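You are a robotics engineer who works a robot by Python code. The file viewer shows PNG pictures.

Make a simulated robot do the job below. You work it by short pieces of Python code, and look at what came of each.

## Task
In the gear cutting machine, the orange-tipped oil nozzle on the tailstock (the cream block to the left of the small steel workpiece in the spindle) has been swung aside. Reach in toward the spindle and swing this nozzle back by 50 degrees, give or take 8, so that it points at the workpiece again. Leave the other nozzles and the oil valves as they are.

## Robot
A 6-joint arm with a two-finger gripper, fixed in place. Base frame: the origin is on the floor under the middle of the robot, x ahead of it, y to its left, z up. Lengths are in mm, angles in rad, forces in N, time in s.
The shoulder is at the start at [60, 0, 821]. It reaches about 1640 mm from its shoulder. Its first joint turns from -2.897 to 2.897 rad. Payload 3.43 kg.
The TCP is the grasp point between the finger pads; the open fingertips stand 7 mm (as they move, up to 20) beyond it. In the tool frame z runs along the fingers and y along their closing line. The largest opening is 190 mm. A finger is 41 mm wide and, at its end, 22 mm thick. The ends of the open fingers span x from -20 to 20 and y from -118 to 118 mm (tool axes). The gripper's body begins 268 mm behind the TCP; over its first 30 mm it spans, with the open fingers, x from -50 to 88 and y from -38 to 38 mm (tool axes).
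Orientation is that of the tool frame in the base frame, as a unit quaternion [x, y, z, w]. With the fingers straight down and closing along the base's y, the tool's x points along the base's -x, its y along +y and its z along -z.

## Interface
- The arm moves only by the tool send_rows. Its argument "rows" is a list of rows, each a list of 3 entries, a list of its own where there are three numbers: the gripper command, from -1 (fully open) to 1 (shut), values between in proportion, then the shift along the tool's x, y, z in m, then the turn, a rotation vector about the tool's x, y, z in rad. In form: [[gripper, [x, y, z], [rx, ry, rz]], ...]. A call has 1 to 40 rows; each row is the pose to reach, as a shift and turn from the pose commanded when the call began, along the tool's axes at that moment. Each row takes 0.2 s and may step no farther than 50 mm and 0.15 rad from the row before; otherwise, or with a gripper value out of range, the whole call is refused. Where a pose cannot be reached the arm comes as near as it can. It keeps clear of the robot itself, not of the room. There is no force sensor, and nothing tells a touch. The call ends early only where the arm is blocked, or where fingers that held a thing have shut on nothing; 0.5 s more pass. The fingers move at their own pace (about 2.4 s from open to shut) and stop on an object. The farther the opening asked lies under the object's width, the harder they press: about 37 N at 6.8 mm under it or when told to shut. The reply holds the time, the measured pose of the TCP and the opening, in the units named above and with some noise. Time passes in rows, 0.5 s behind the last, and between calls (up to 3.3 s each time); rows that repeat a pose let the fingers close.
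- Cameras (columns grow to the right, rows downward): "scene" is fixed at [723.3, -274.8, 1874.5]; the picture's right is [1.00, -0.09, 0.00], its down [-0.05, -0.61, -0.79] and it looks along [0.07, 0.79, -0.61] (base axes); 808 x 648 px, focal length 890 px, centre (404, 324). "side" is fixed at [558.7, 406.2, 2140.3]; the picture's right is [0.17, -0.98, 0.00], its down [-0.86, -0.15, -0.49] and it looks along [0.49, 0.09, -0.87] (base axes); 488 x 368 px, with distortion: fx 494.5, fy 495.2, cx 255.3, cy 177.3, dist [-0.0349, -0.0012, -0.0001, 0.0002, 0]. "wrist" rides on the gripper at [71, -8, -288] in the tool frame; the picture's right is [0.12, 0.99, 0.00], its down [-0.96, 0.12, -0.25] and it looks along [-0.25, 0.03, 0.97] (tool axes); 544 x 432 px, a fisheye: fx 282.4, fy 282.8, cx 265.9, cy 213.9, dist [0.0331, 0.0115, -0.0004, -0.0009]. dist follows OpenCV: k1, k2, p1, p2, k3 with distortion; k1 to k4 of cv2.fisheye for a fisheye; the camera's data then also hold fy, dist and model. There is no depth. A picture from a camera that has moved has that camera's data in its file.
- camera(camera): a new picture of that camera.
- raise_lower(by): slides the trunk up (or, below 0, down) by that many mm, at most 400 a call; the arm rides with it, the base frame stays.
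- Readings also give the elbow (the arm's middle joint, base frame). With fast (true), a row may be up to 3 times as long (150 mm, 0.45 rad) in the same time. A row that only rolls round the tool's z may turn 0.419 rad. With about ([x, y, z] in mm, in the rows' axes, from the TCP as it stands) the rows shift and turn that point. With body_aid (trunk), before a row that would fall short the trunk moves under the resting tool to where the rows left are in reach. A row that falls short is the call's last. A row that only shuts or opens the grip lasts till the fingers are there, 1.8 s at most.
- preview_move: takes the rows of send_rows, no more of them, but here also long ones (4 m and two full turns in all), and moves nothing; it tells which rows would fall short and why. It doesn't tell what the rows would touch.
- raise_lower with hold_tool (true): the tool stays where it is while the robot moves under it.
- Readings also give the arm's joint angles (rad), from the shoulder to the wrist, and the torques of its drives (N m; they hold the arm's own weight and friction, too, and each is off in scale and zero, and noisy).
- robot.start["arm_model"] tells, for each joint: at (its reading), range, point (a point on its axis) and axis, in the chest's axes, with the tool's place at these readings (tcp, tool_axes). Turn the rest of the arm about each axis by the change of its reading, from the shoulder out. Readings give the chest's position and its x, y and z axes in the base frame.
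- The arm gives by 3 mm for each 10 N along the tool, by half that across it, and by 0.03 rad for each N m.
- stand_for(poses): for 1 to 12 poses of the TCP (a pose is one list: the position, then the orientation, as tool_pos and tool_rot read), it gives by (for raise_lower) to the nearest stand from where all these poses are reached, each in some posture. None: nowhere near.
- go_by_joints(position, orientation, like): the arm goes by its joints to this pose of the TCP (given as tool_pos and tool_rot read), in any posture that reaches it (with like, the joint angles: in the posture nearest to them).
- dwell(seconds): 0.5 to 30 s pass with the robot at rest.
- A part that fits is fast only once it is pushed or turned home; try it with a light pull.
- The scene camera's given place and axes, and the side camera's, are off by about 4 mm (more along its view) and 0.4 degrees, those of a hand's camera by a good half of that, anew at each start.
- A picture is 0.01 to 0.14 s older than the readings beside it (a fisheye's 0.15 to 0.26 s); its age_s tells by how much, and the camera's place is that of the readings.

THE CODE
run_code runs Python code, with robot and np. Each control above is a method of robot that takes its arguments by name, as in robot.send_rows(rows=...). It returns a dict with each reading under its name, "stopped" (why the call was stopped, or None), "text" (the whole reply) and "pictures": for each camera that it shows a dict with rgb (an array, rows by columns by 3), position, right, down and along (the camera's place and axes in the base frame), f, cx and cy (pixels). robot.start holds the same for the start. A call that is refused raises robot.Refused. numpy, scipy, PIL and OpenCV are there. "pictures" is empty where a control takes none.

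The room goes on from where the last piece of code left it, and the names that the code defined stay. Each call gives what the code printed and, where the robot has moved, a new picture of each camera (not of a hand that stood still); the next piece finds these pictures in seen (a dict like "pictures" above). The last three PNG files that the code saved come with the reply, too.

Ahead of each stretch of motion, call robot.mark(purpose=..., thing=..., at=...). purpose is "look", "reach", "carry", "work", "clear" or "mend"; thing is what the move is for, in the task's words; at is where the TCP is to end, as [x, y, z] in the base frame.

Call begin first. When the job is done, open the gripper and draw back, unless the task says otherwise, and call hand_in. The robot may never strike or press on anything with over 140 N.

Request:
begin()

```text
The code runs in /workdir/runs/start0.
time: 0.0
tool_pos: [573.3, 130.8, 1373.6]
tool_rot: [0.0, 1.0, 0.001, 0.003]
finger_gap: 189.8
joint angles: [-0.25, 0.054, 0.0, 1.07, 0.0, 2.011, 0.25]
joint torques: [0.41, -26.29, -1.36, -20.74, -0.05, 0.3, -0.09]
elbow: [144.5, 20.1, 1523.9]
trunk travel left (down, up): [-196.0, 44.0]
chest position: [0.3, 0.6, 820.7]
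chest axes: [[1.0, 0.0004, 0.0], [-0.0004, 1.0, -0.0001], [0.0, 0.0001, 1.0]]
at 0 s; pictures: scene, wrist, side
```

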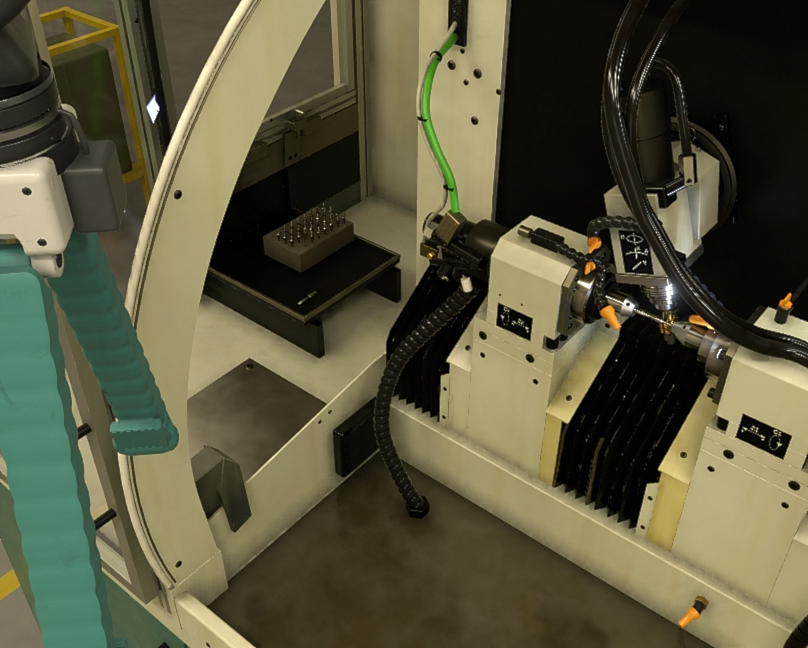

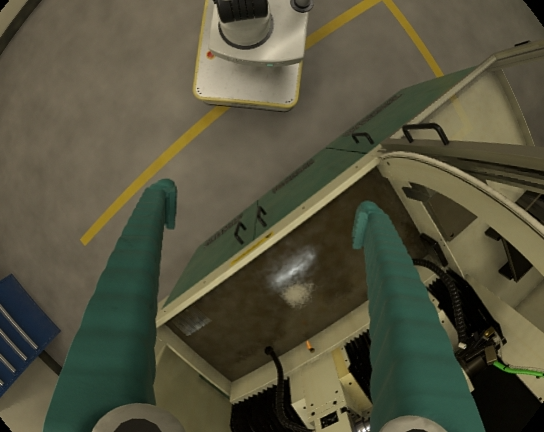

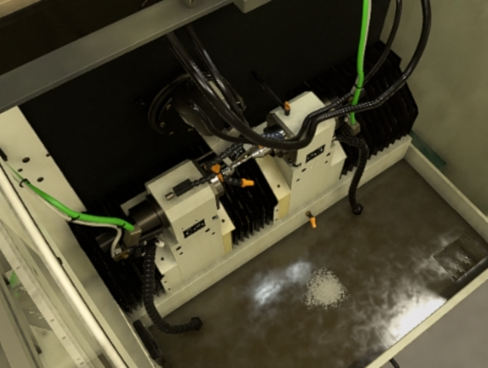

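```python
from PIL import Image
import cv2, json
s=robot.start
for k,v in s.items():
    if k!='pictures': print(k, v)
for n,p in s['pictures'].items():
    print(n,{k:(v if k!='rgb' else v.shape) for k,v in p.items()})
def crop(p,box,sc,name):
    im=Image.fromarray(p['rgb'] if isinstance(p,dict) else p).crop(box)
    im=im.resize((im.width*sc,im.height*sc),Image.BICUBIC); im.save(name)
crop(s['pictures']['scene'],(500,190,740,380),5,'a.png')
crop(s['pictures']['side'],(150,110,310,230),7,'b.png')
```

```text
stopped None
text time: 0.0
tool_pos: [573.3, 130.8, 1373.6]
tool_rot: [0.0, 1.0, 0.001, 0.003]
finger_gap: 189.8
joint angles: [-0.25, 0.054, 0.0, 1.07, 0.0, 2.011, 0.25]
joint torques: [0.41, -26.29, -1.36, -20.74, -0.05, 0.3, -0.09]
elbow: [144.5, 20.1, 1523.9]
trunk travel left (down, up): [-196.0, 44.0]
chest position: [0.3, 0.6, 820.7]
chest axes: [[1.0, 0.0004, 0.0], [-0.0004, 1.0, -0.0001], [0.0, 0.0001, 1.0]]
time 0.0
tool_pos [573.3, 130.8, 1373.6]
tool_rot [0.0, 1.0, 0.001, 0.003]
finger_gap 189.8
joint angles [-0.25, 0.054, 0.0, 1.07, 0.0, 2.011, 0.25]
joint torques [0.41, -26.29, -1.36, -20.74, -0.05, 0.3, -0.09]
elbow [144.5, 20.1, 1523.9]
trunk travel left (down, up) [-196.0, 44.0]
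chest position [0.3, 0.6, 820.7]
chest axes [[1.0, 0.0004, 0.0], [-0.0004, 1.0, -0.0001], [0.0, 0.0001, 1.0]]
arm_model {'at': [-0.24906, 0.05428, 0.0, 1.07024, 0.0, 2.00992, 0.24888], 'range': [[-2.86234, 2.86234], [-1.46608, 2.05949], [0.0, 0.0], [0.03491, 2.56563], [-2.86234, 2.86234], [-2.00713, 2.00713], [-3.00197, 3.00197]], 'point': [[60.0, -0.1, -214.3], [60.0, -0.1, 0.1], [71.1, 2.7, 212.1], [143.2, 21.0, 704.1], [266.6, 52.4, 817.8], [571.2, 129.9, 968.2], [571.7, 130.0, 898.2]], 'axis': [[0.0, 0.0001, -1.0], [-0.2465, 0.9691, 0.0001], [0.0, 0.0, 0.0], [-0.2465, 0.9691, 0.0001], [0.8742, 0.2223, 0.4316], [-0.2465, 0.9692, 0.0], [0.0069, 0.0018, -1.0]], 'slides': [False, False, False, False, False, False, False], 'tcp': [574.1, 130.6, 553.2], 'tool_axes': [[-1.0, -0.0001, -0.0069], [-0.0001, 1.0, 0.0018], [0.0069, 0.0018, -1.0]]}
scene {'position': array([ 723.3, -274.8, 1874.5]), 'right': array([ 0.9962, -0.0872,  0.    ]), 'down': array([-0.0532, -0.6072, -0.7927]), 'along': array([ 0.0692,  0.7897, -0.6096]), 'f': 890.2, 'cx': 404.0, 'cy': 324.0, 'age_s': 0.095, 'rgb': (648, 808, 3)}
wrist {'position': array([ 501.1,  121.5, 1661. ]), 'right': array([-0.1204,  0.9927,  0.001 ]), 'down': array([0.96  , 0.1161, 0.2549]), 'along': array([ 0.2529,  0.0316, -0.9669]), 'f': 282.4, 'cx': 265.9, 'cy': 213.9, 'fy': 282.8, 'dist': array([ 0.0331,  0.0115, -0.0004, -0.0009]), 'model': 'fisheye', 'age_s': 0.193, 'rgb': (432, 544, 3)}
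side {'position': array([ 558.7,  406.2, 2140.3]), 'right': array([ 0.1726, -0.985 ,  0.    ]), 'down': array([-0.856 , -0.15  , -0.4947]), 'along': array([ 0.4873,  0.0854, -0.8691]), 'f': 494.5, 'cx': 255.3, 'cy': 177.3, 'fy': 495.2, 'dist': array([-0.0349, -0.0012, -0.0001,  0.0002,  0.    ]), 'model': 'radial', 'age_s': 0.078, 'rgb': (368, 488, 3)}
at 0 s; pictures: a.png, b.png
```

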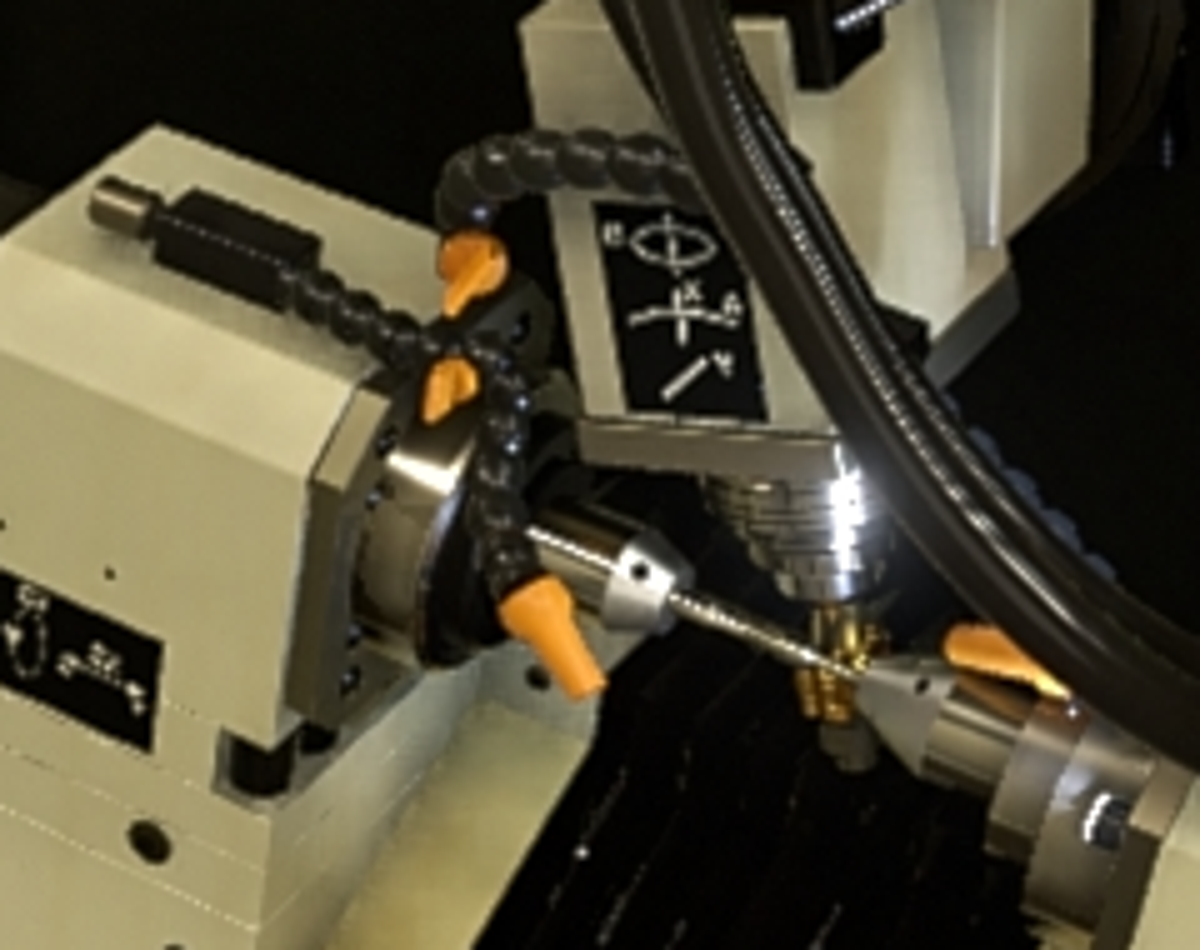

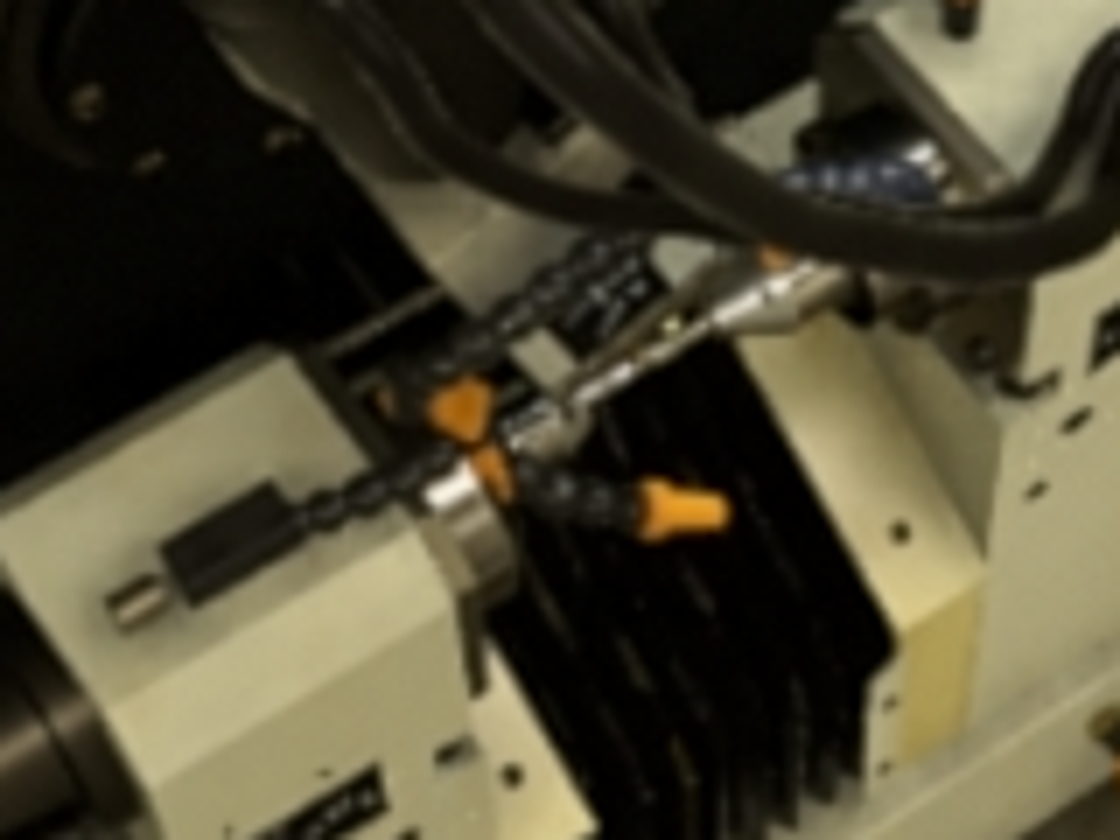

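```python
def avg(cam,n=10):
    ims=[]
    for i in range(n):
        r=robot.camera(camera=cam); p=r['pictures'][cam]; ims.append(p['rgb'].astype(float))
    q=dict(p); q['rgb']=np.clip(np.mean(ims,0),0,255).round().astype(np.uint8); q['fl']=np.mean(ims,0)
    return q
SC=avg('scene',6); SD=avg('side',6); W0=avg('wrist',3)
def cropg(p,box,sc,name,g=0.6,grid=10):
    a=p.get('fl',p['rgb'].astype(float))[box[1]:box[3],box[0]:box[2]]
    a=cv2.resize(a,None,fx=sc,fy=sc,interpolation=cv2.INTER_CUBIC)
    a=(255*(np.clip(a,0,255)/255)**g).astype(np.uint8).copy()
    if grid:
        for x in range((box[0]//grid+1)*grid,box[2],grid):
            X=int((x-box[0]+.5)*sc); cv2.line(a,(X,0),(X,8),(0,255,255),1); cv2.putText(a,str(x),(X-12,20),0,.4,(0,255,255),1)
        for y in range((box[1]//grid+1)*grid,box[3],grid):
            Y=int((y-box[1]+.5)*sc); cv2.line(a,(0,Y),(8,Y),(0,255,255),1); cv2.putText(a,str(y),(10,Y+4),0,.4,(0,255,255),1)
    if name: Image.fromarray(a).save(name)
    return a
cropg(SC,(560,220,690,340),9,'a.png')
cropg(SD,(185,140,275,205),13,'b.png')
cropg(W0,(280,290,544,432),4,'c.png',grid=20)
print(robot.camera(camera='side')['time'])
```

```text
Traceback (most recent call last):
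  File "code2", line 23, in <module>
    print(robot.camera(camera='side')['time'])
          ~~~~~~~~~~~~~~~~~~~~~~~~~~~^^^^^^^^
KeyError: 'time'
at 0 s; pictures: a.png, b.png, c.png
```

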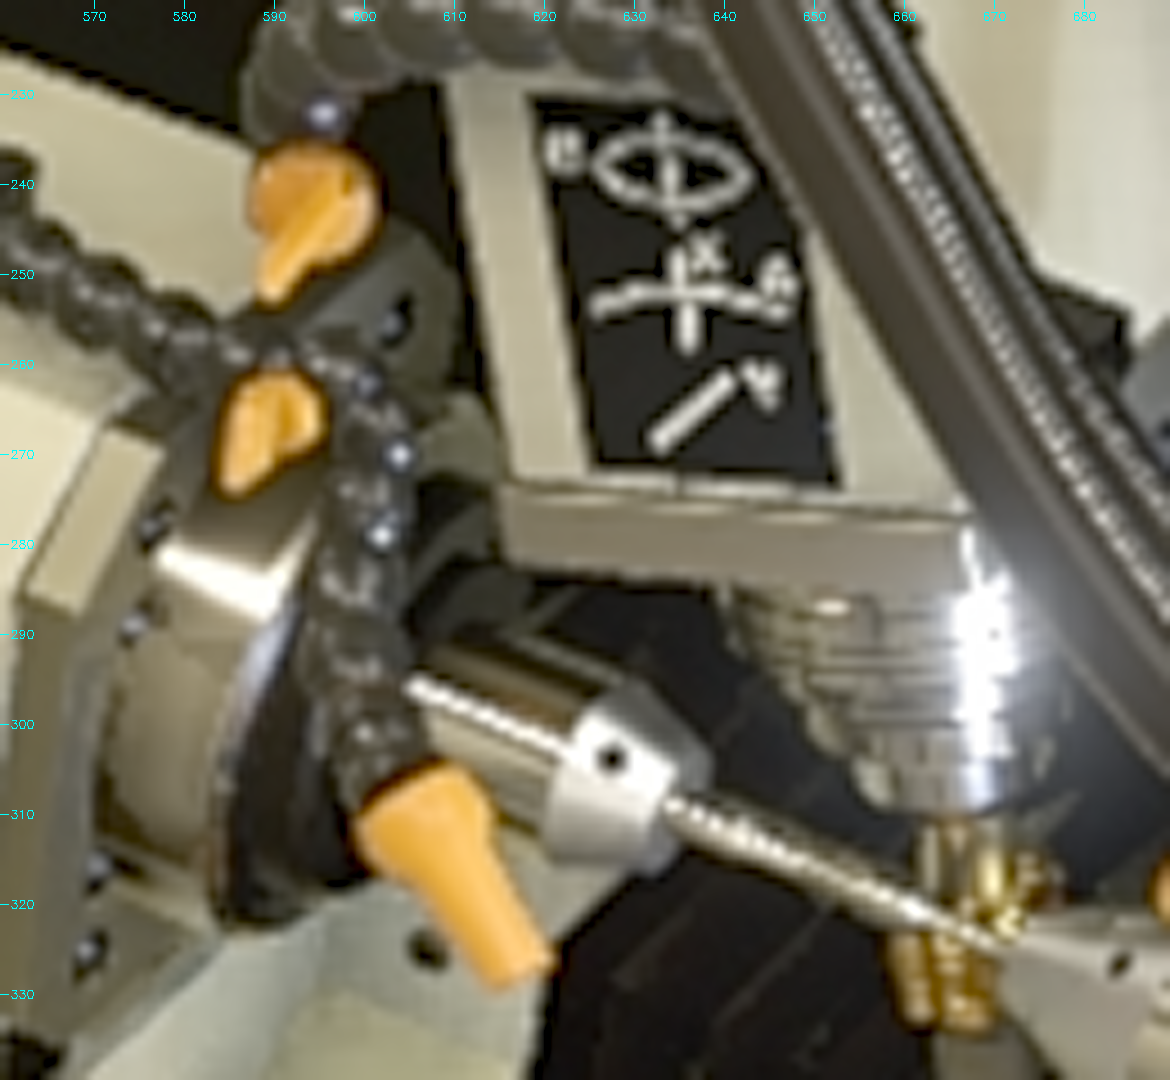

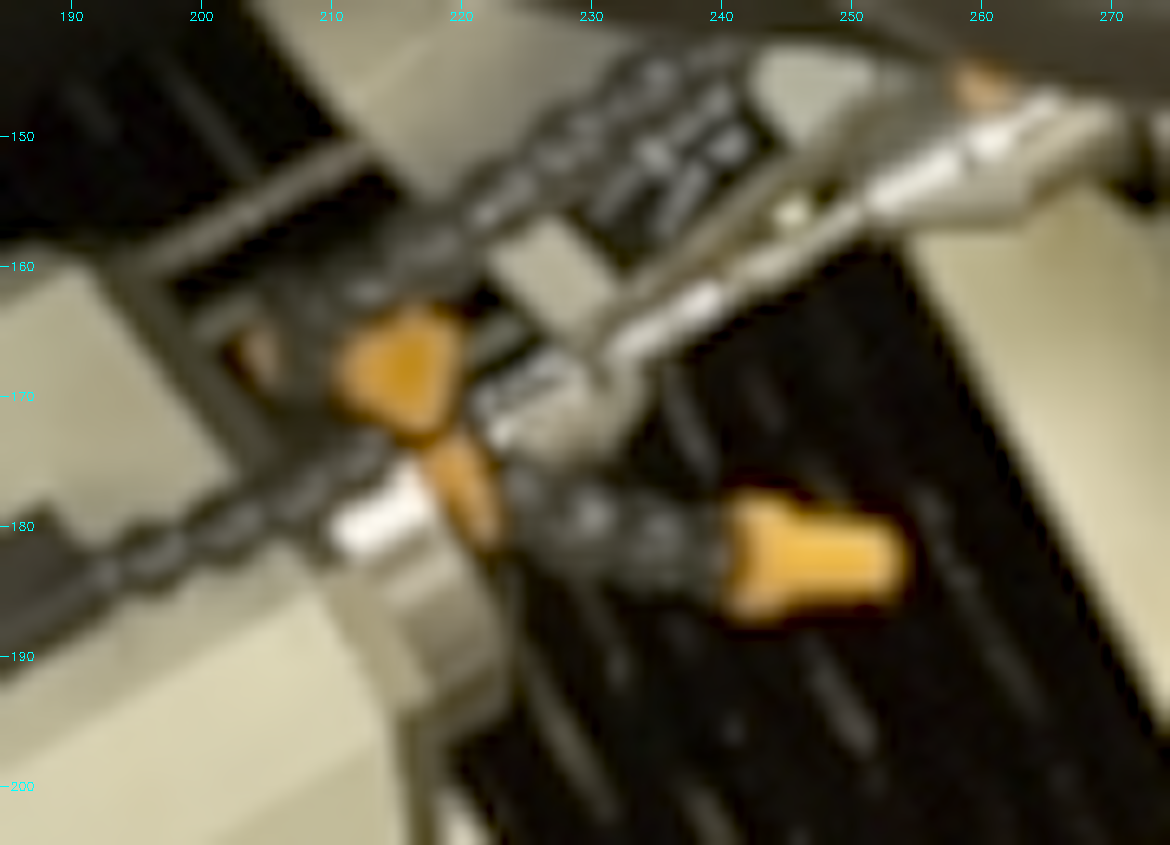

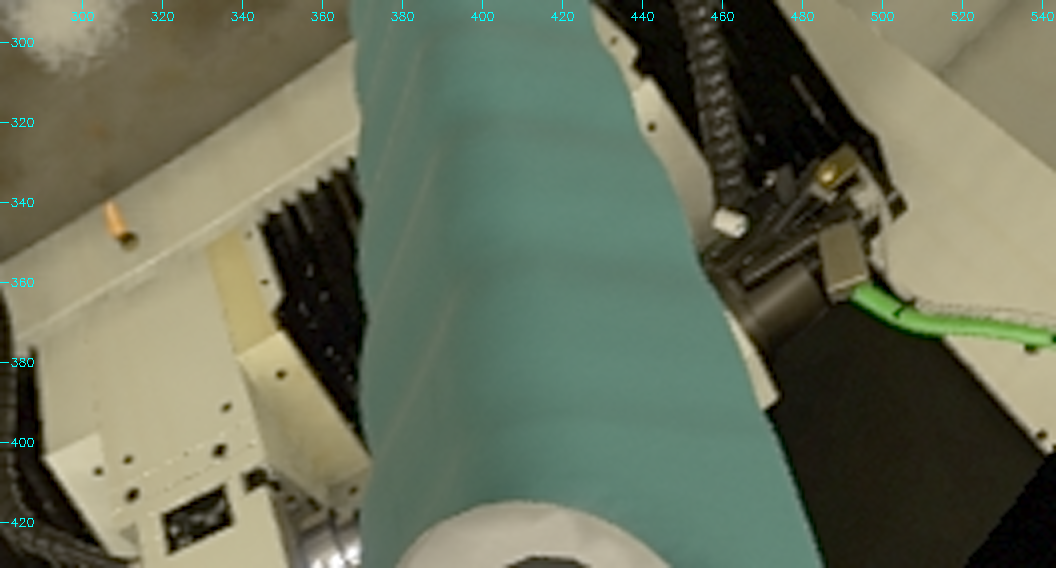

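```python
from scipy.spatial.transform import Rotation as Rot
from scipy.optimize import least_squares
np.set_printoptions(precision=3,suppress=True,linewidth=150)
def Rc(p):
    R=np.array([p['right'],p['down'],p['along']],float); U,_,V=np.linalg.svd(R); return U@V
def KK(p): return np.array([[p['f'],0,p['cx']],[0,p.get('fy',p['f']),p['cy']],[0,0,1.]])
def ray(p,uv):
    uv=np.array(uv,float).reshape(1,1,2); m=p.get('model')
    if m=='fisheye': x=cv2.fisheye.undistortPoints(uv,KK(p),np.array(p['dist'],float))[0,0]
    elif m=='radial': x=cv2.undistortPoints(uv,KK(p),np.array(p['dist'],float))[0,0]
    else: x=(uv[0,0]-[p['cx'],p['cy']])/p['f']
    d=Rc(p).T@np.r_[x,1]; return np.array(p['position'],float),d/np.linalg.norm(d)
def proj(p,X):
    X=np.atleast_2d(np.array(X,float)); c=(X-p['position'])@Rc(p).T; m=p.get('model')
    if m=='fisheye':
        r=np.hypot(c[:,0],c[:,1])+1e-12; th=np.arctan2(r,c[:,2]); k=p['dist']
        td=th*(1+k[0]*th**2+k[1]*th**4+k[2]*th**6+k[3]*th**8); x=c[:,:2]*(td/r)[:,None]
    else:
        x=c[:,:2]/c[:,2:]
        if m=='radial':
            k=p['dist']; r2=(x**2).sum(1); a,b=x[:,0],x[:,1]; s=1+k[0]*r2+k[1]*r2**2+k[4]*r2**3
            x=np.c_[a*s+2*k[2]*a*b+k[3]*(r2+2*a*a), b*s+k[2]*(r2+2*b*b)+2*k[3]*a*b]
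    o=x*[p['f'],p.get('fy',p['f'])]+[p['cx'],p['cy']]
    return o[0] if len(o)==1 else o
def tri(*obs):
    A=np.zeros((3,3));b=np.zeros(3)
    for p,uv in obs:
        o,d=ray(p,uv); M=np.eye(3)-np.outer(d,d); A+=M;b+=M@o
    X=np.linalg.solve(A,b)
    return X,[ (proj(p,X)-uv).round(1) for p,uv in obs]
pts={'tipend':((618,327.7),(253.5,182.5)),'tipbase':((605,308),(240.8,182.2)),
'valveA':((594,242),(215.5,168)),'valveB':((589,267),(220,177)),
'hoseroot':((558,247),(191,184)),'steelend':((521,230),(166.5,197)),
'shaftL':((634,309.5),(231,167.5)),'shaftR':((671,325),(251,156)),
'lownoz':((682,625),(314,227)),'lownozbase':((701,603),(309,214)),
'valveR':((786,302),(287,107)),'TSbackcorner':((531.5,214.5),(146,185)),
'hole':((683.5,455),(278.3,185.5))}
for k,(a,b) in pts.items(): print(k,*tri((SC,a),(SD,b)))
cropg(SC,(380,150,808,560),3,'a.png',g=.7,grid=20)
cropg(SD,(80,20,400,300),4,'b.png',g=.7,grid=20)
```

```text
tipend [1035.394  493.823 1261.291] [array([ 2.6, -1.2]), array([-0.2,  1.5])]
tipbase [1025.696  517.963 1271.829] [array([ 2.7, -1.3]), array([-0.2,  1.6])]
valveA [1016.     563.386 1331.985] [array([ 2., -1.]), array([-0.2,  1.3])]
valveB [1012.814  555.878 1303.47 ] [array([ 2.7, -1.4]), array([-0.2,  1.7])]
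hoseroot [ 989.764  608.883 1298.528] [array([ 3.1, -1.6]), array([-0.2,  2.1])]
steelend [ 952.524  647.696 1300.744] [array([ 3.3, -1.6]), array([-0.3,  2.3])]
shaftL [1072.684  548.621 1243.713] [array([ 2.2, -1.1]), array([-0.2,  1.3])]
shaftR [1105.484  511.772 1246.859] [array([ 2.7, -1.4]), array([-0.2,  1.6])]
lownoz [1126.149  343.202  901.581] [array([ 0.9, -0.3]), array([-0. ,  0.4])]
lownozbase [1154.412  361.915  917.361] [array([ 1.2, -0.5]), array([-0.1,  0.6])]
valveR [1195.609  451.051 1317.242] [array([ 1.3, -0.7]), array([-0.1,  0.7])]
TSbackcorner [ 975.72   696.641 1292.468] [array([ 2.7, -1.4]), array([-0.2,  2. ])]
hole [1129.119  450.283 1093.653] [array([ 2.5, -1.1]), array([-0.2,  1.3])]
at 0 s; pictures: a.png, b.png
```

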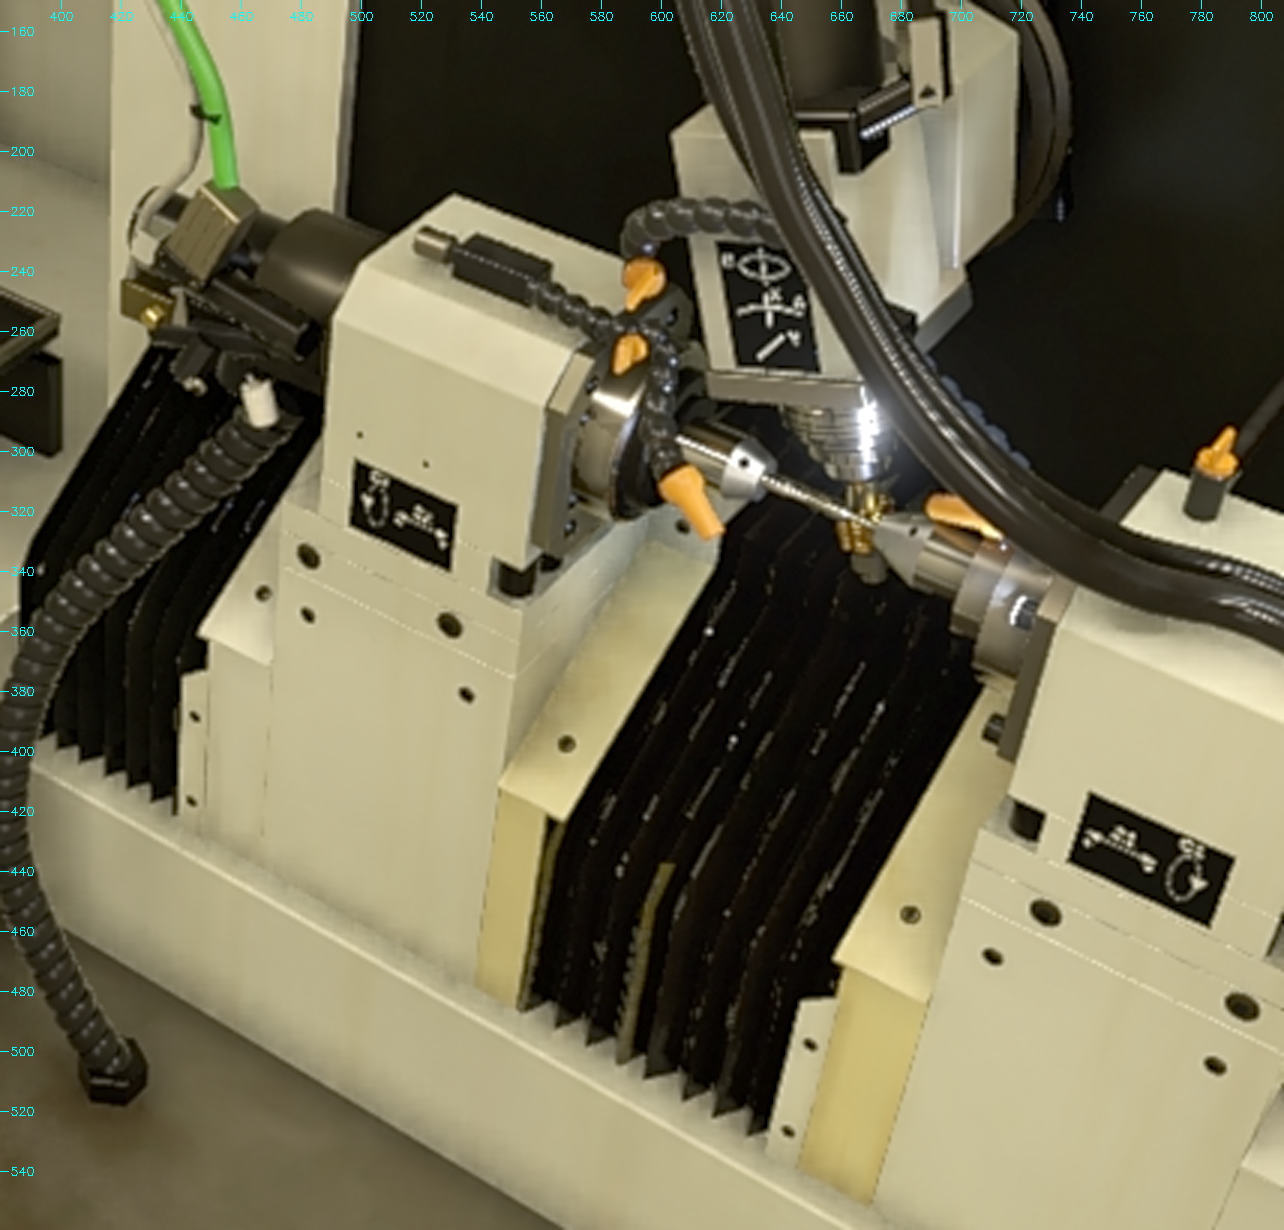

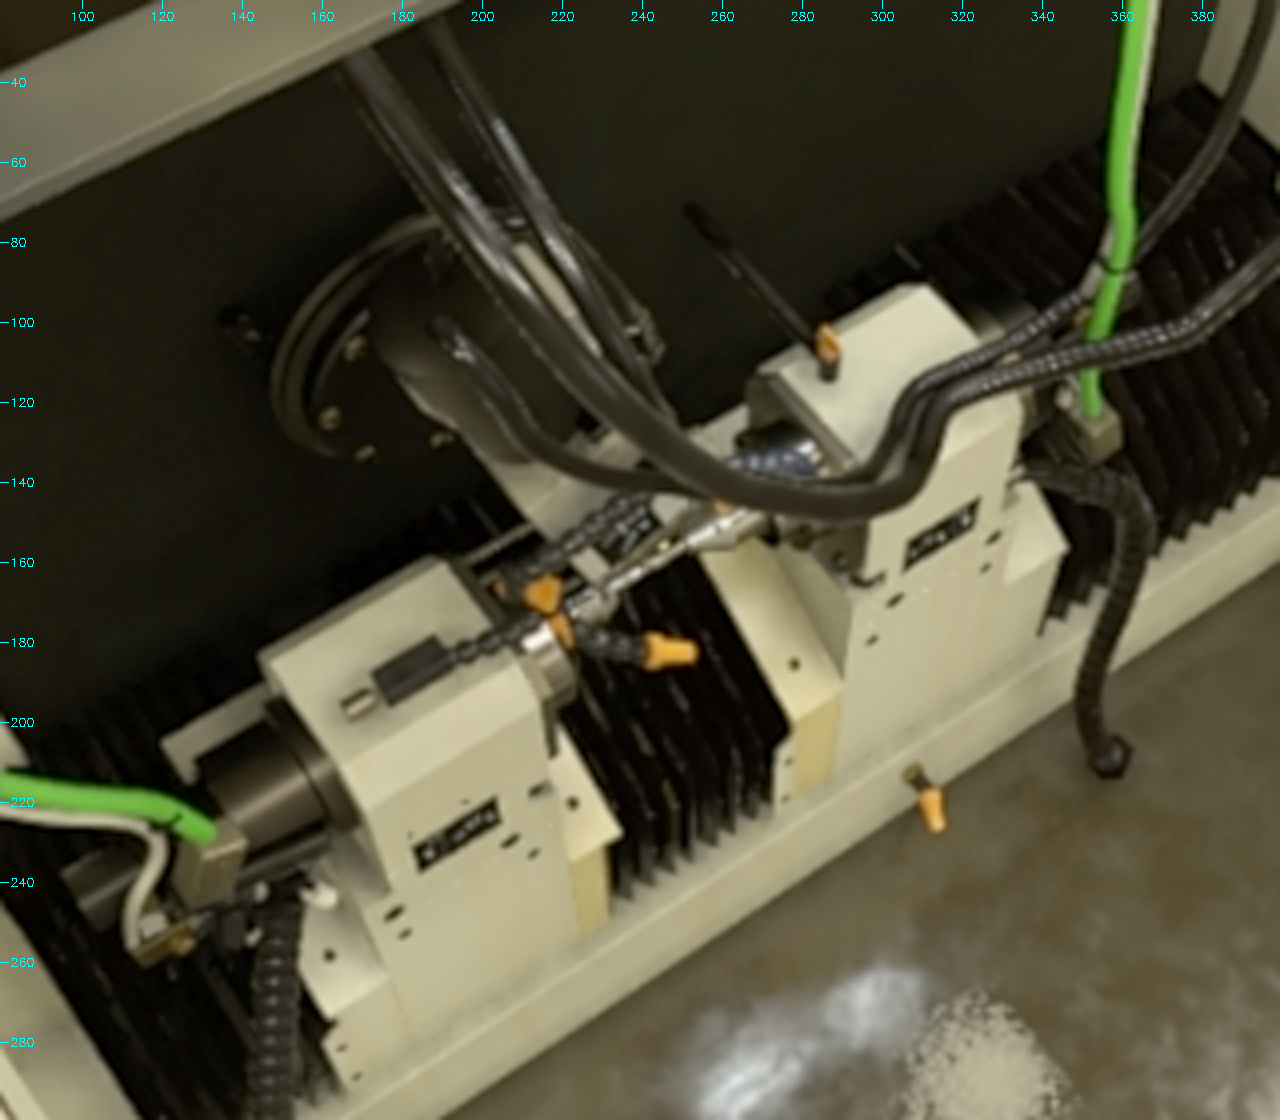

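```python
def blob(p,uv,r=3):
    g=p.get('fl',p['rgb'].astype(float)).mean(2); u,v=uv
    for it in range(4):
        x0,y0=int(round(u)),int(round(v)); R=int(np.ceil(r))+1
        Y,X=np.mgrid[y0-R:y0+R+1,x0-R:x0+R+1]; a=g[y0-R:y0+R+1,x0-R:x0+R+1]
        d=np.hypot(X-u,Y-v); bg=np.median(a[(d>r-.5)&(d<r+1)])
        w=np.clip(bg-a-0.15*(bg-a[d<=r].min()),0,None)*(d<=r)
        u,v=(w*X).sum()/w.sum(),(w*Y).sum()/w.sum()
    return np.array([u,v])
sc=lambda X,Y:(380+X/3-.5,150+Y/3-.5); sd=lambda X,Y:(80+X/4-.5,20+Y/4-.5); w0=lambda X,Y:(280+X/4-.5,290+Y/4-.5)
raw={'TbL':(sc(309,555),sd(394,913),None,1),'TsL':(sc(308,615),sd(404,934),None,0),'TbR':(sc(450,624),sd(510,842),None,1),'TsR':(sc(467,694),sd(533,853),None,0),
'TwR':(sc(567,744),sd(573,803),None,0),'TwL':(sc(263,594),sd(329,955),w0(652,127),0),'Hw':(sc(911,914),sd(794,664),w0(281,374),0),
'HbL':(sc(1046,912),sd(894,600),w0(220,451),1),'HsL':(sc(993,956),sd(872,640),w0(226,407),0),'HbR':(sc(1242,1006),sd(993,538),w0(132,495),1),'HsR':(sc(1216,1065),sd(986,568),w0(128,460),0)}
OBS={}
for k,(a,b,c,big) in raw.items():
    OBS[k]=[('scene',SC,blob(SC,a,6.5 if big else 5)),('side',SD,blob(SD,b,3.5 if big else 3))]
    if c: OBS[k].append(('wrist',W0,blob(W0,c,3 if big else 2.5)))
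    print(k,[o[2].round(1) for o in OBS[k]],*tri(*[(o[1],o[2]) for o in OBS[k]]))
def corr(p,d):
    q=dict(p); R=Rc(p); q['position']=np.array(p['position'])+R.T@d[:3]
    R2=Rot.from_rotvec(d[3:]).as_matrix()@R; q['right'],q['down'],q['along']=R2; return q
def BA():
    global CAL,PT
    names=list(OBS); X0=np.array([tri(*[(o[1],o[2]) for o in OBS[k]])[0] for k in names])
    sig=np.r_[[3,3,5,.005,.005,.005]*2,[1.7,1.7,2.5,.003,.003,.003]]
    ix={'scene':0,'side':1,'wrist':2}
    def f(x):
        r=[x[:18]]; d=(x[:18]*sig).reshape(3,6); X=x[18:].reshape(-1,3)
        for i,k in enumerate(names):
            for c,p,uv in OBS[k]: r.append((proj(corr(p,d[ix[c]]),X[i])-uv)/0.4)
        return np.concatenate(r)
    s=least_squares(f,np.r_[np.zeros(18),X0.ravel()],loss='soft_l1',f_scale=2)
    d=(s.x[:18]*sig).reshape(3,6); CAL={c:d[i] for c,i in ix.items()}; PT=dict(zip(names,s.x[18:].reshape(-1,3)))
    print('rms px',np.sqrt(np.mean(s.fun[18:]**2))*.4, 'max',np.abs(s.fun[18:]).max()*.4); print(d)
BA()
for k in PT: print(k,PT[k])
for a,b in (('TbL','HbR'),('TsL','HsR'),('TwL','Hw')):
    d=PT[b]-PT[a]; print(np.degrees(np.arctan2(d[1],d[0])),d)
cropg(SC,(0,200,260,648),3,'a.png',g=.8,grid=20)
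cropg(W0,(120,150,420,290),4,'b.png',g=.7,grid=20)
```

```text
TbL [array([482.4, 335.1]), array([178.1, 247.9])] [ 910.979  635.687 1148.103] [array([ 3.1, -1.3]), array([-0.2,  2.1])]
TsL [array([482.2, 354.6]), array([180.8, 253. ])] [ 912.157  634.366 1115.683] [array([ 3. , -1.2]), array([-0.2,  2. ])]
TbR [array([529.4, 358. ]), array([207.2, 229.8])] [ 963.13   583.741 1148.017] [array([ 2.9, -1.3]), array([-0.2,  1.9])]
TsR [array([535. , 381.2]), array([213. , 232.9])] [ 971.454  575.125 1115.507] [array([ 2.8, -1.2]), array([-0.2,  1.8])]
TwR [array([568.2, 397.4]), array([222.7, 220.4])] [1014.624  563.17  1094.619] [array([ 2.7, -1.2]), array([-0.2,  1.7])]
TwL [array([467.2, 347.2]), array([161.9, 258.3]), array([442.5, 321.3])] [ 900.453  676.547 1092.743] [array([3.9, 0.2]), array([0.4, 2.1]), array([ 1.2, -0.1])]
Hw [array([683. , 454.4]), array([278.1, 185.6]), array([349.8, 383.2])] [1128.738  449.035 1094.378] [array([ 3.1, -0.1]), array([0.5, 1.3]), array([ 0.9, -0.1])]
HbL [array([728.1, 453.9]), array([303.2, 169.6]), array([334.5, 402.3])] [1151.559  395.939 1147.9  ] [array([ 2.9, -0.3]), array([0.4, 1.2]), array([ 0.7, -0. ])]
HsL [array([710.4, 468.5]), array([297.6, 179.6]), array([336.2, 391.4])] [1141.783  405.312 1114.876] [array([ 2.9, -0.2]), array([0.4, 1.2]), array([ 0.8, -0. ])]
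HbR [array([793.7, 485.2]), array([328.1, 153.9]), array([312.6, 413.3])] [1204.112  343.637 1148.725] [array([ 2.8, -0.3]), array([0.2, 1.2]), array([0.6, 0. ])]
HsR [array([784.6, 504.9]), array([325.9, 161.5]), array([311.5, 404.5])] [1203.027  344.443 1116.074] [array([ 2.7, -0.3]), array([0.3, 1.1]), array([0.6, 0. ])]
rms px 0.053690920287721294 max 0.15242220202952694
[[ 1.42   0.343  2.145  0.002 -0.006 -0.001]
 [ 0.287  0.558 -1.574  0.001 -0.     0.005]
 [ 0.074 -0.172 -0.473 -0.    -0.001 -0.001]]
TbL [ 915.202  635.866 1142.714]
TsL [ 916.432  634.427 1110.308]
TbR [ 967.526  583.611 1142.912]
TsR [ 975.922  574.849 1110.45 ]
TwR [1019.335  562.871 1089.439]
TwL [ 903.736  677.745 1088.826]
Hw [1133.467  449.567 1089.987]
HbL [1156.454  396.134 1143.724]
HsL [1146.652  405.589 1110.689]
HbR [1209.275  343.54  1144.652]
HsR [1208.315  344.356 1111.787]
-44.829299865998834 [ 294.073 -292.326    1.938]
-44.82167475673754 [ 291.882 -290.071    1.479]
-44.80564928644814 [ 229.731 -228.178    1.161]
at 0 s; pictures: a.png, b.png
```

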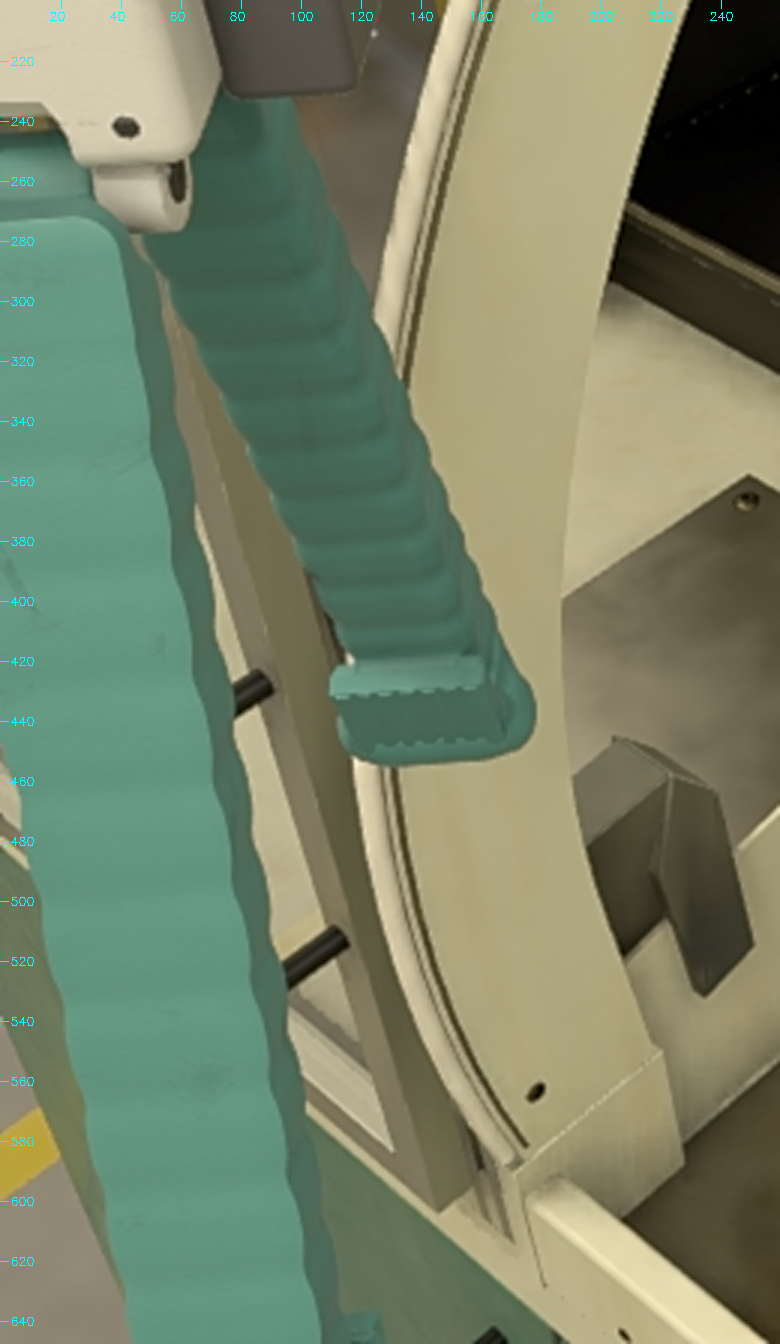

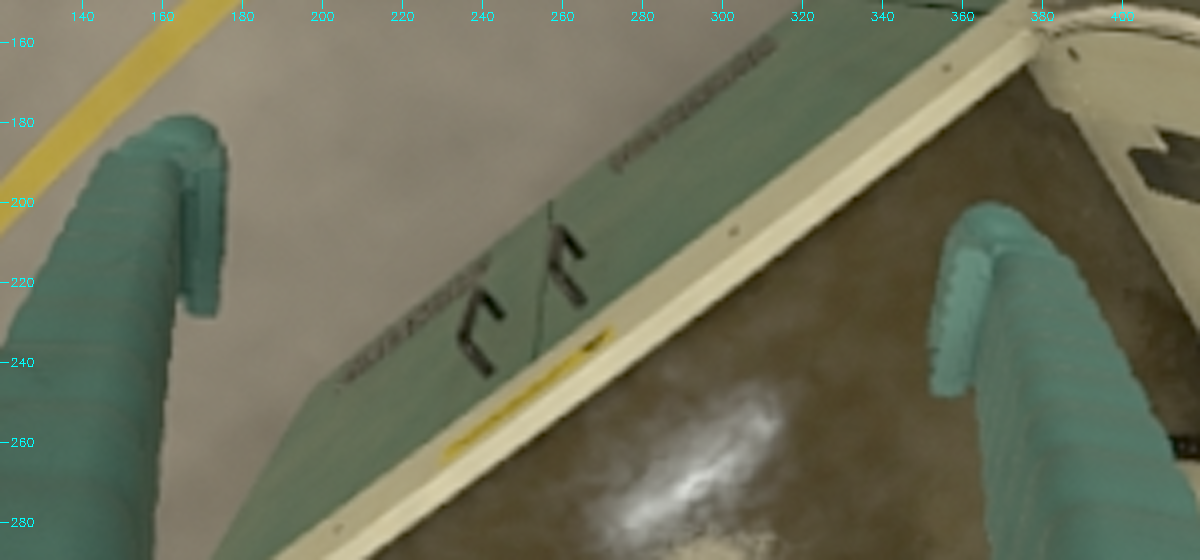

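```python
OBS['door1']=[('scene',SC,blob(SC,(178,564),6)),('wrist',W0,blob(W0,(387.7,162.7),2.5))]
OBS['door2']=[('scene',SC,blob(SC,(178,194),7)),('wrist',W0,blob(W0,(486,182),2.5))]
for k in ('door1','door2'): print(k,[o[2] for o in OBS[k]],tri(*[(corr(o[1],CAL[o[0]]),o[2]) for o in OBS[k]]))
BA()
sC,sD,wC=corr(SC,CAL['scene']),corr(SD,CAL['side']),corr(W0,CAL['wrist'])
d=PT['HbR']-PT['TbL']; a0=np.arctan2(d[1],d[0]); print(np.degrees(a0),d)
U=np.array([np.cos(a0),np.sin(a0),0]); V=np.array([-U[1],U[0],0]); Z=np.array([0,0,1.]); O=np.array([1020,560,0.])
MM=np.array([U,V,Z])
toM=lambda X:(np.array(X)-O)@MM.T
toB=lambda m:O+np.array(m,float)@MM
for k,(a,b) in pts.items():
    X,e=tri((sC,a),(sD,b)); print(k,X.round(1),toM(X).round(1),e)
for k in ('door1','door2'): print(k,PT[k],toM(PT[k]))
print('tcp',toM(robot.start['tool_pos']),'shoulder',toM([60,0,821]))
def curve(pa,A,pb,B):
    B=np.array(B,float); t=np.linspace(0,len(B)-1,300); Bd=np.c_[np.interp(t,range(len(B)),B[:,0]),np.interp(t,range(len(B)),B[:,1])]
    for a in A:
        r=[tri((pa,np.array(a)),(pb,b)) for b in Bd]; e=[np.linalg.norm(proj(pa,x[0])-a) for x in r]; i=np.argmin(e)
        print(a,Bd[i].round(1),toM(r[i][0]).round(1),round(e[i],2))
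print('cable');curve(sC,[(630,20),(612,100),(620,160),(640,210),(680,280),(720,320),(760,342),(800,353)],sD,[(170,35),(200,80),(222,110),(245,132),(262,141),(285,146),(305,142),(312,128),(320,118),(375,102),(400,82)])
print('hose');curve(sC,[(558,247),(565,249),(571,253),(579,257),(588,259),(596,261),(600,266),(601,272),(600,280),(599,290),(601,300),(605,308)],sD,[(191,184),(197,182),(203,179.5),(209,177),(214,175),(219,175),(224,177.5),(230,180),(236,181.5),(241,182.2),(254,182.5)])
cropg(SC,(545,225,635,335),10,'a.png',g=.42)
cropg(SD,(185,155,260,195),16,'b.png',g=.45)
```

```text
door1 [array([178.373, 563.714]), array([387.79 , 163.103])] (array([509.781, 449.82 , 951.608]), [array([-0.3,  0.2]), array([0.1, 0.1])])
door2 [array([177.593, 194.372]), array([484.238, 181.012])] (array([ 557.002,  294.181, 1525.995]), [array([-76.9,  44.8]), array([19.7, 90.1])])
rms px 0.587410164502714 max 2.278860133372916
[[-194.972    3.332    1.555    0.011   -0.16     0.007]
 [  -2.93     4.236   -4.724    0.001    0.007    0.004]
 [  -0.777   24.153   -0.253   -0.047   -0.003   -0.   ]]
-43.5264022862321 [ 317.509 -301.583  -15.684]
tipend [1035.8  506.8 1236.7] [  48.   -27.7 1236.7] [array([ 6.7, -1.9]), array([-1.4,  3.8])]
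tipbase [1025.4  531.4 1248.8] [  23.6  -17.1 1248.8] [array([ 6.6, -1.9]), array([-1.4,  3.7])]
valveA [1011.4  576.4 1316.2] [ -17.5    6.  1316.2] [array([ 6.4, -2. ]), array([-1.4,  3.8])]
valveB [1010.5  569.5 1284.1] [ -13.5    0.4 1284.1] [array([ 6.6, -1.9]), array([-1.4,  3.9])]
hoseroot [ 989.4  624.  1277.8] [ -66.3   25.4 1277.8] [array([ 5.4, -1.5]), array([-1.2,  3.3])]
steelend [ 952.1  664.1 1279. ] [-120.9   28.7 1279. ] [array([ 5.2, -1.4]), array([-1.2,  3.3])]
shaftL [1081.   563.  1217.2] [  42.1   44.2 1217.2] [array([ 1.8, -0.5]), array([-0.4,  1. ])]
shaftR [1115.6  525.5 1219.5] [  93.1   40.8 1219.5] [array([ 2.3, -0.7]), array([-0.5,  1.2])]
lownoz [1165.2  348.9  817.2] [250.7 -53.  817.2] [array([-4.3,  0.7]), array([ 0.7, -1.9])]
lownozbase [1197.8  368.7  833.7] [260.6 -16.3 833.7] [array([-5.3,  0.9]), array([ 1. , -2.3])]
valveR [1206.8  462.  1297.1] [ 202.9   57.6 1297.1] [array([-0.4,  0.1]), array([ 0.1, -0.2])]
TSbackcorner [ 980.6  714.7 1269.5] [-135.1   85.  1269.5] [array([ 1.6, -0.4]), array([-0.4,  1. ])]
hole [1155.1  462.8 1042.5] [ 164.9   22.6 1042.5] [array([-1.2,  0.3]), array([ 0.2, -0.6])]
door1 [493.    463.844 922.836] [-315.884 -432.658  922.836]
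door2 [ 522.563  160.371 1628.594] [ -85.451 -632.333 1628.594]
tcp [ -28.298 -618.832 1373.6  ] shoulder [ -310.389 -1067.173   821.   ]
cable
(630, 20) [299.4 143.1] [   4.1 -193.  1638.8] 0.03
(612, 100) [261.7 140.8] [  -4.  -121.4 1547.1] 11.61
(620, 160) [261.7 140.8] [  16.7  -91.  1481.8] 17.18
(640, 210) [261.7 140.8] [  43.4  -56.1 1417.5] 15.52
(680, 280) [261.7 140.8] [  93.6    6.6 1310.5] 7.55
(720, 320) [287.3 145.5] [ 147.   -15.9 1287.2] 0.01
(760, 342) [211.8  96.2] [ 191.1  369.  1031.1] 0.07
(800, 353) [192.1  68.1] [260.5 615.2 882.7] 0.04
hose
(558, 247) [191. 184.] [ -66.3   25.4 1277.8] 5.56
(565, 249) [191. 184.] [ -61.9   31.  1272.5] 2.42
(571, 253) [191. 184.] [ -57.5   37.8 1263.9] 0.01
(579, 257) [197.2 181.9] [ -44.9   33.7 1265.2] 0.02
(588, 259) [204.  179.1] [ -31.5   27.9 1271. ] 0.01
(596, 261) [209.9 176.6] [ -19.9   23.3 1275.4] 0.03
(600, 266) [212.1 175.8] [ -13.7   25.6 1269.4] 0.0
(601, 272) [211.6 176. ] [ -11.8   32.  1257.6] 0.0
(600, 280) [209.1 177. ] [ -12.7   43.  1238.7] 0.0
(599, 290) [206.3 178.1] [ -13.3   56.7 1214.7] 0.03
(601, 300) [205.6 178.4] [  -9.6   68.3 1193.3] 0.02
(605, 308) [207.1 177.8] [  -2.8   75.3 1179. ] 0.04
at 0 s; pictures: a.png, b.png
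```

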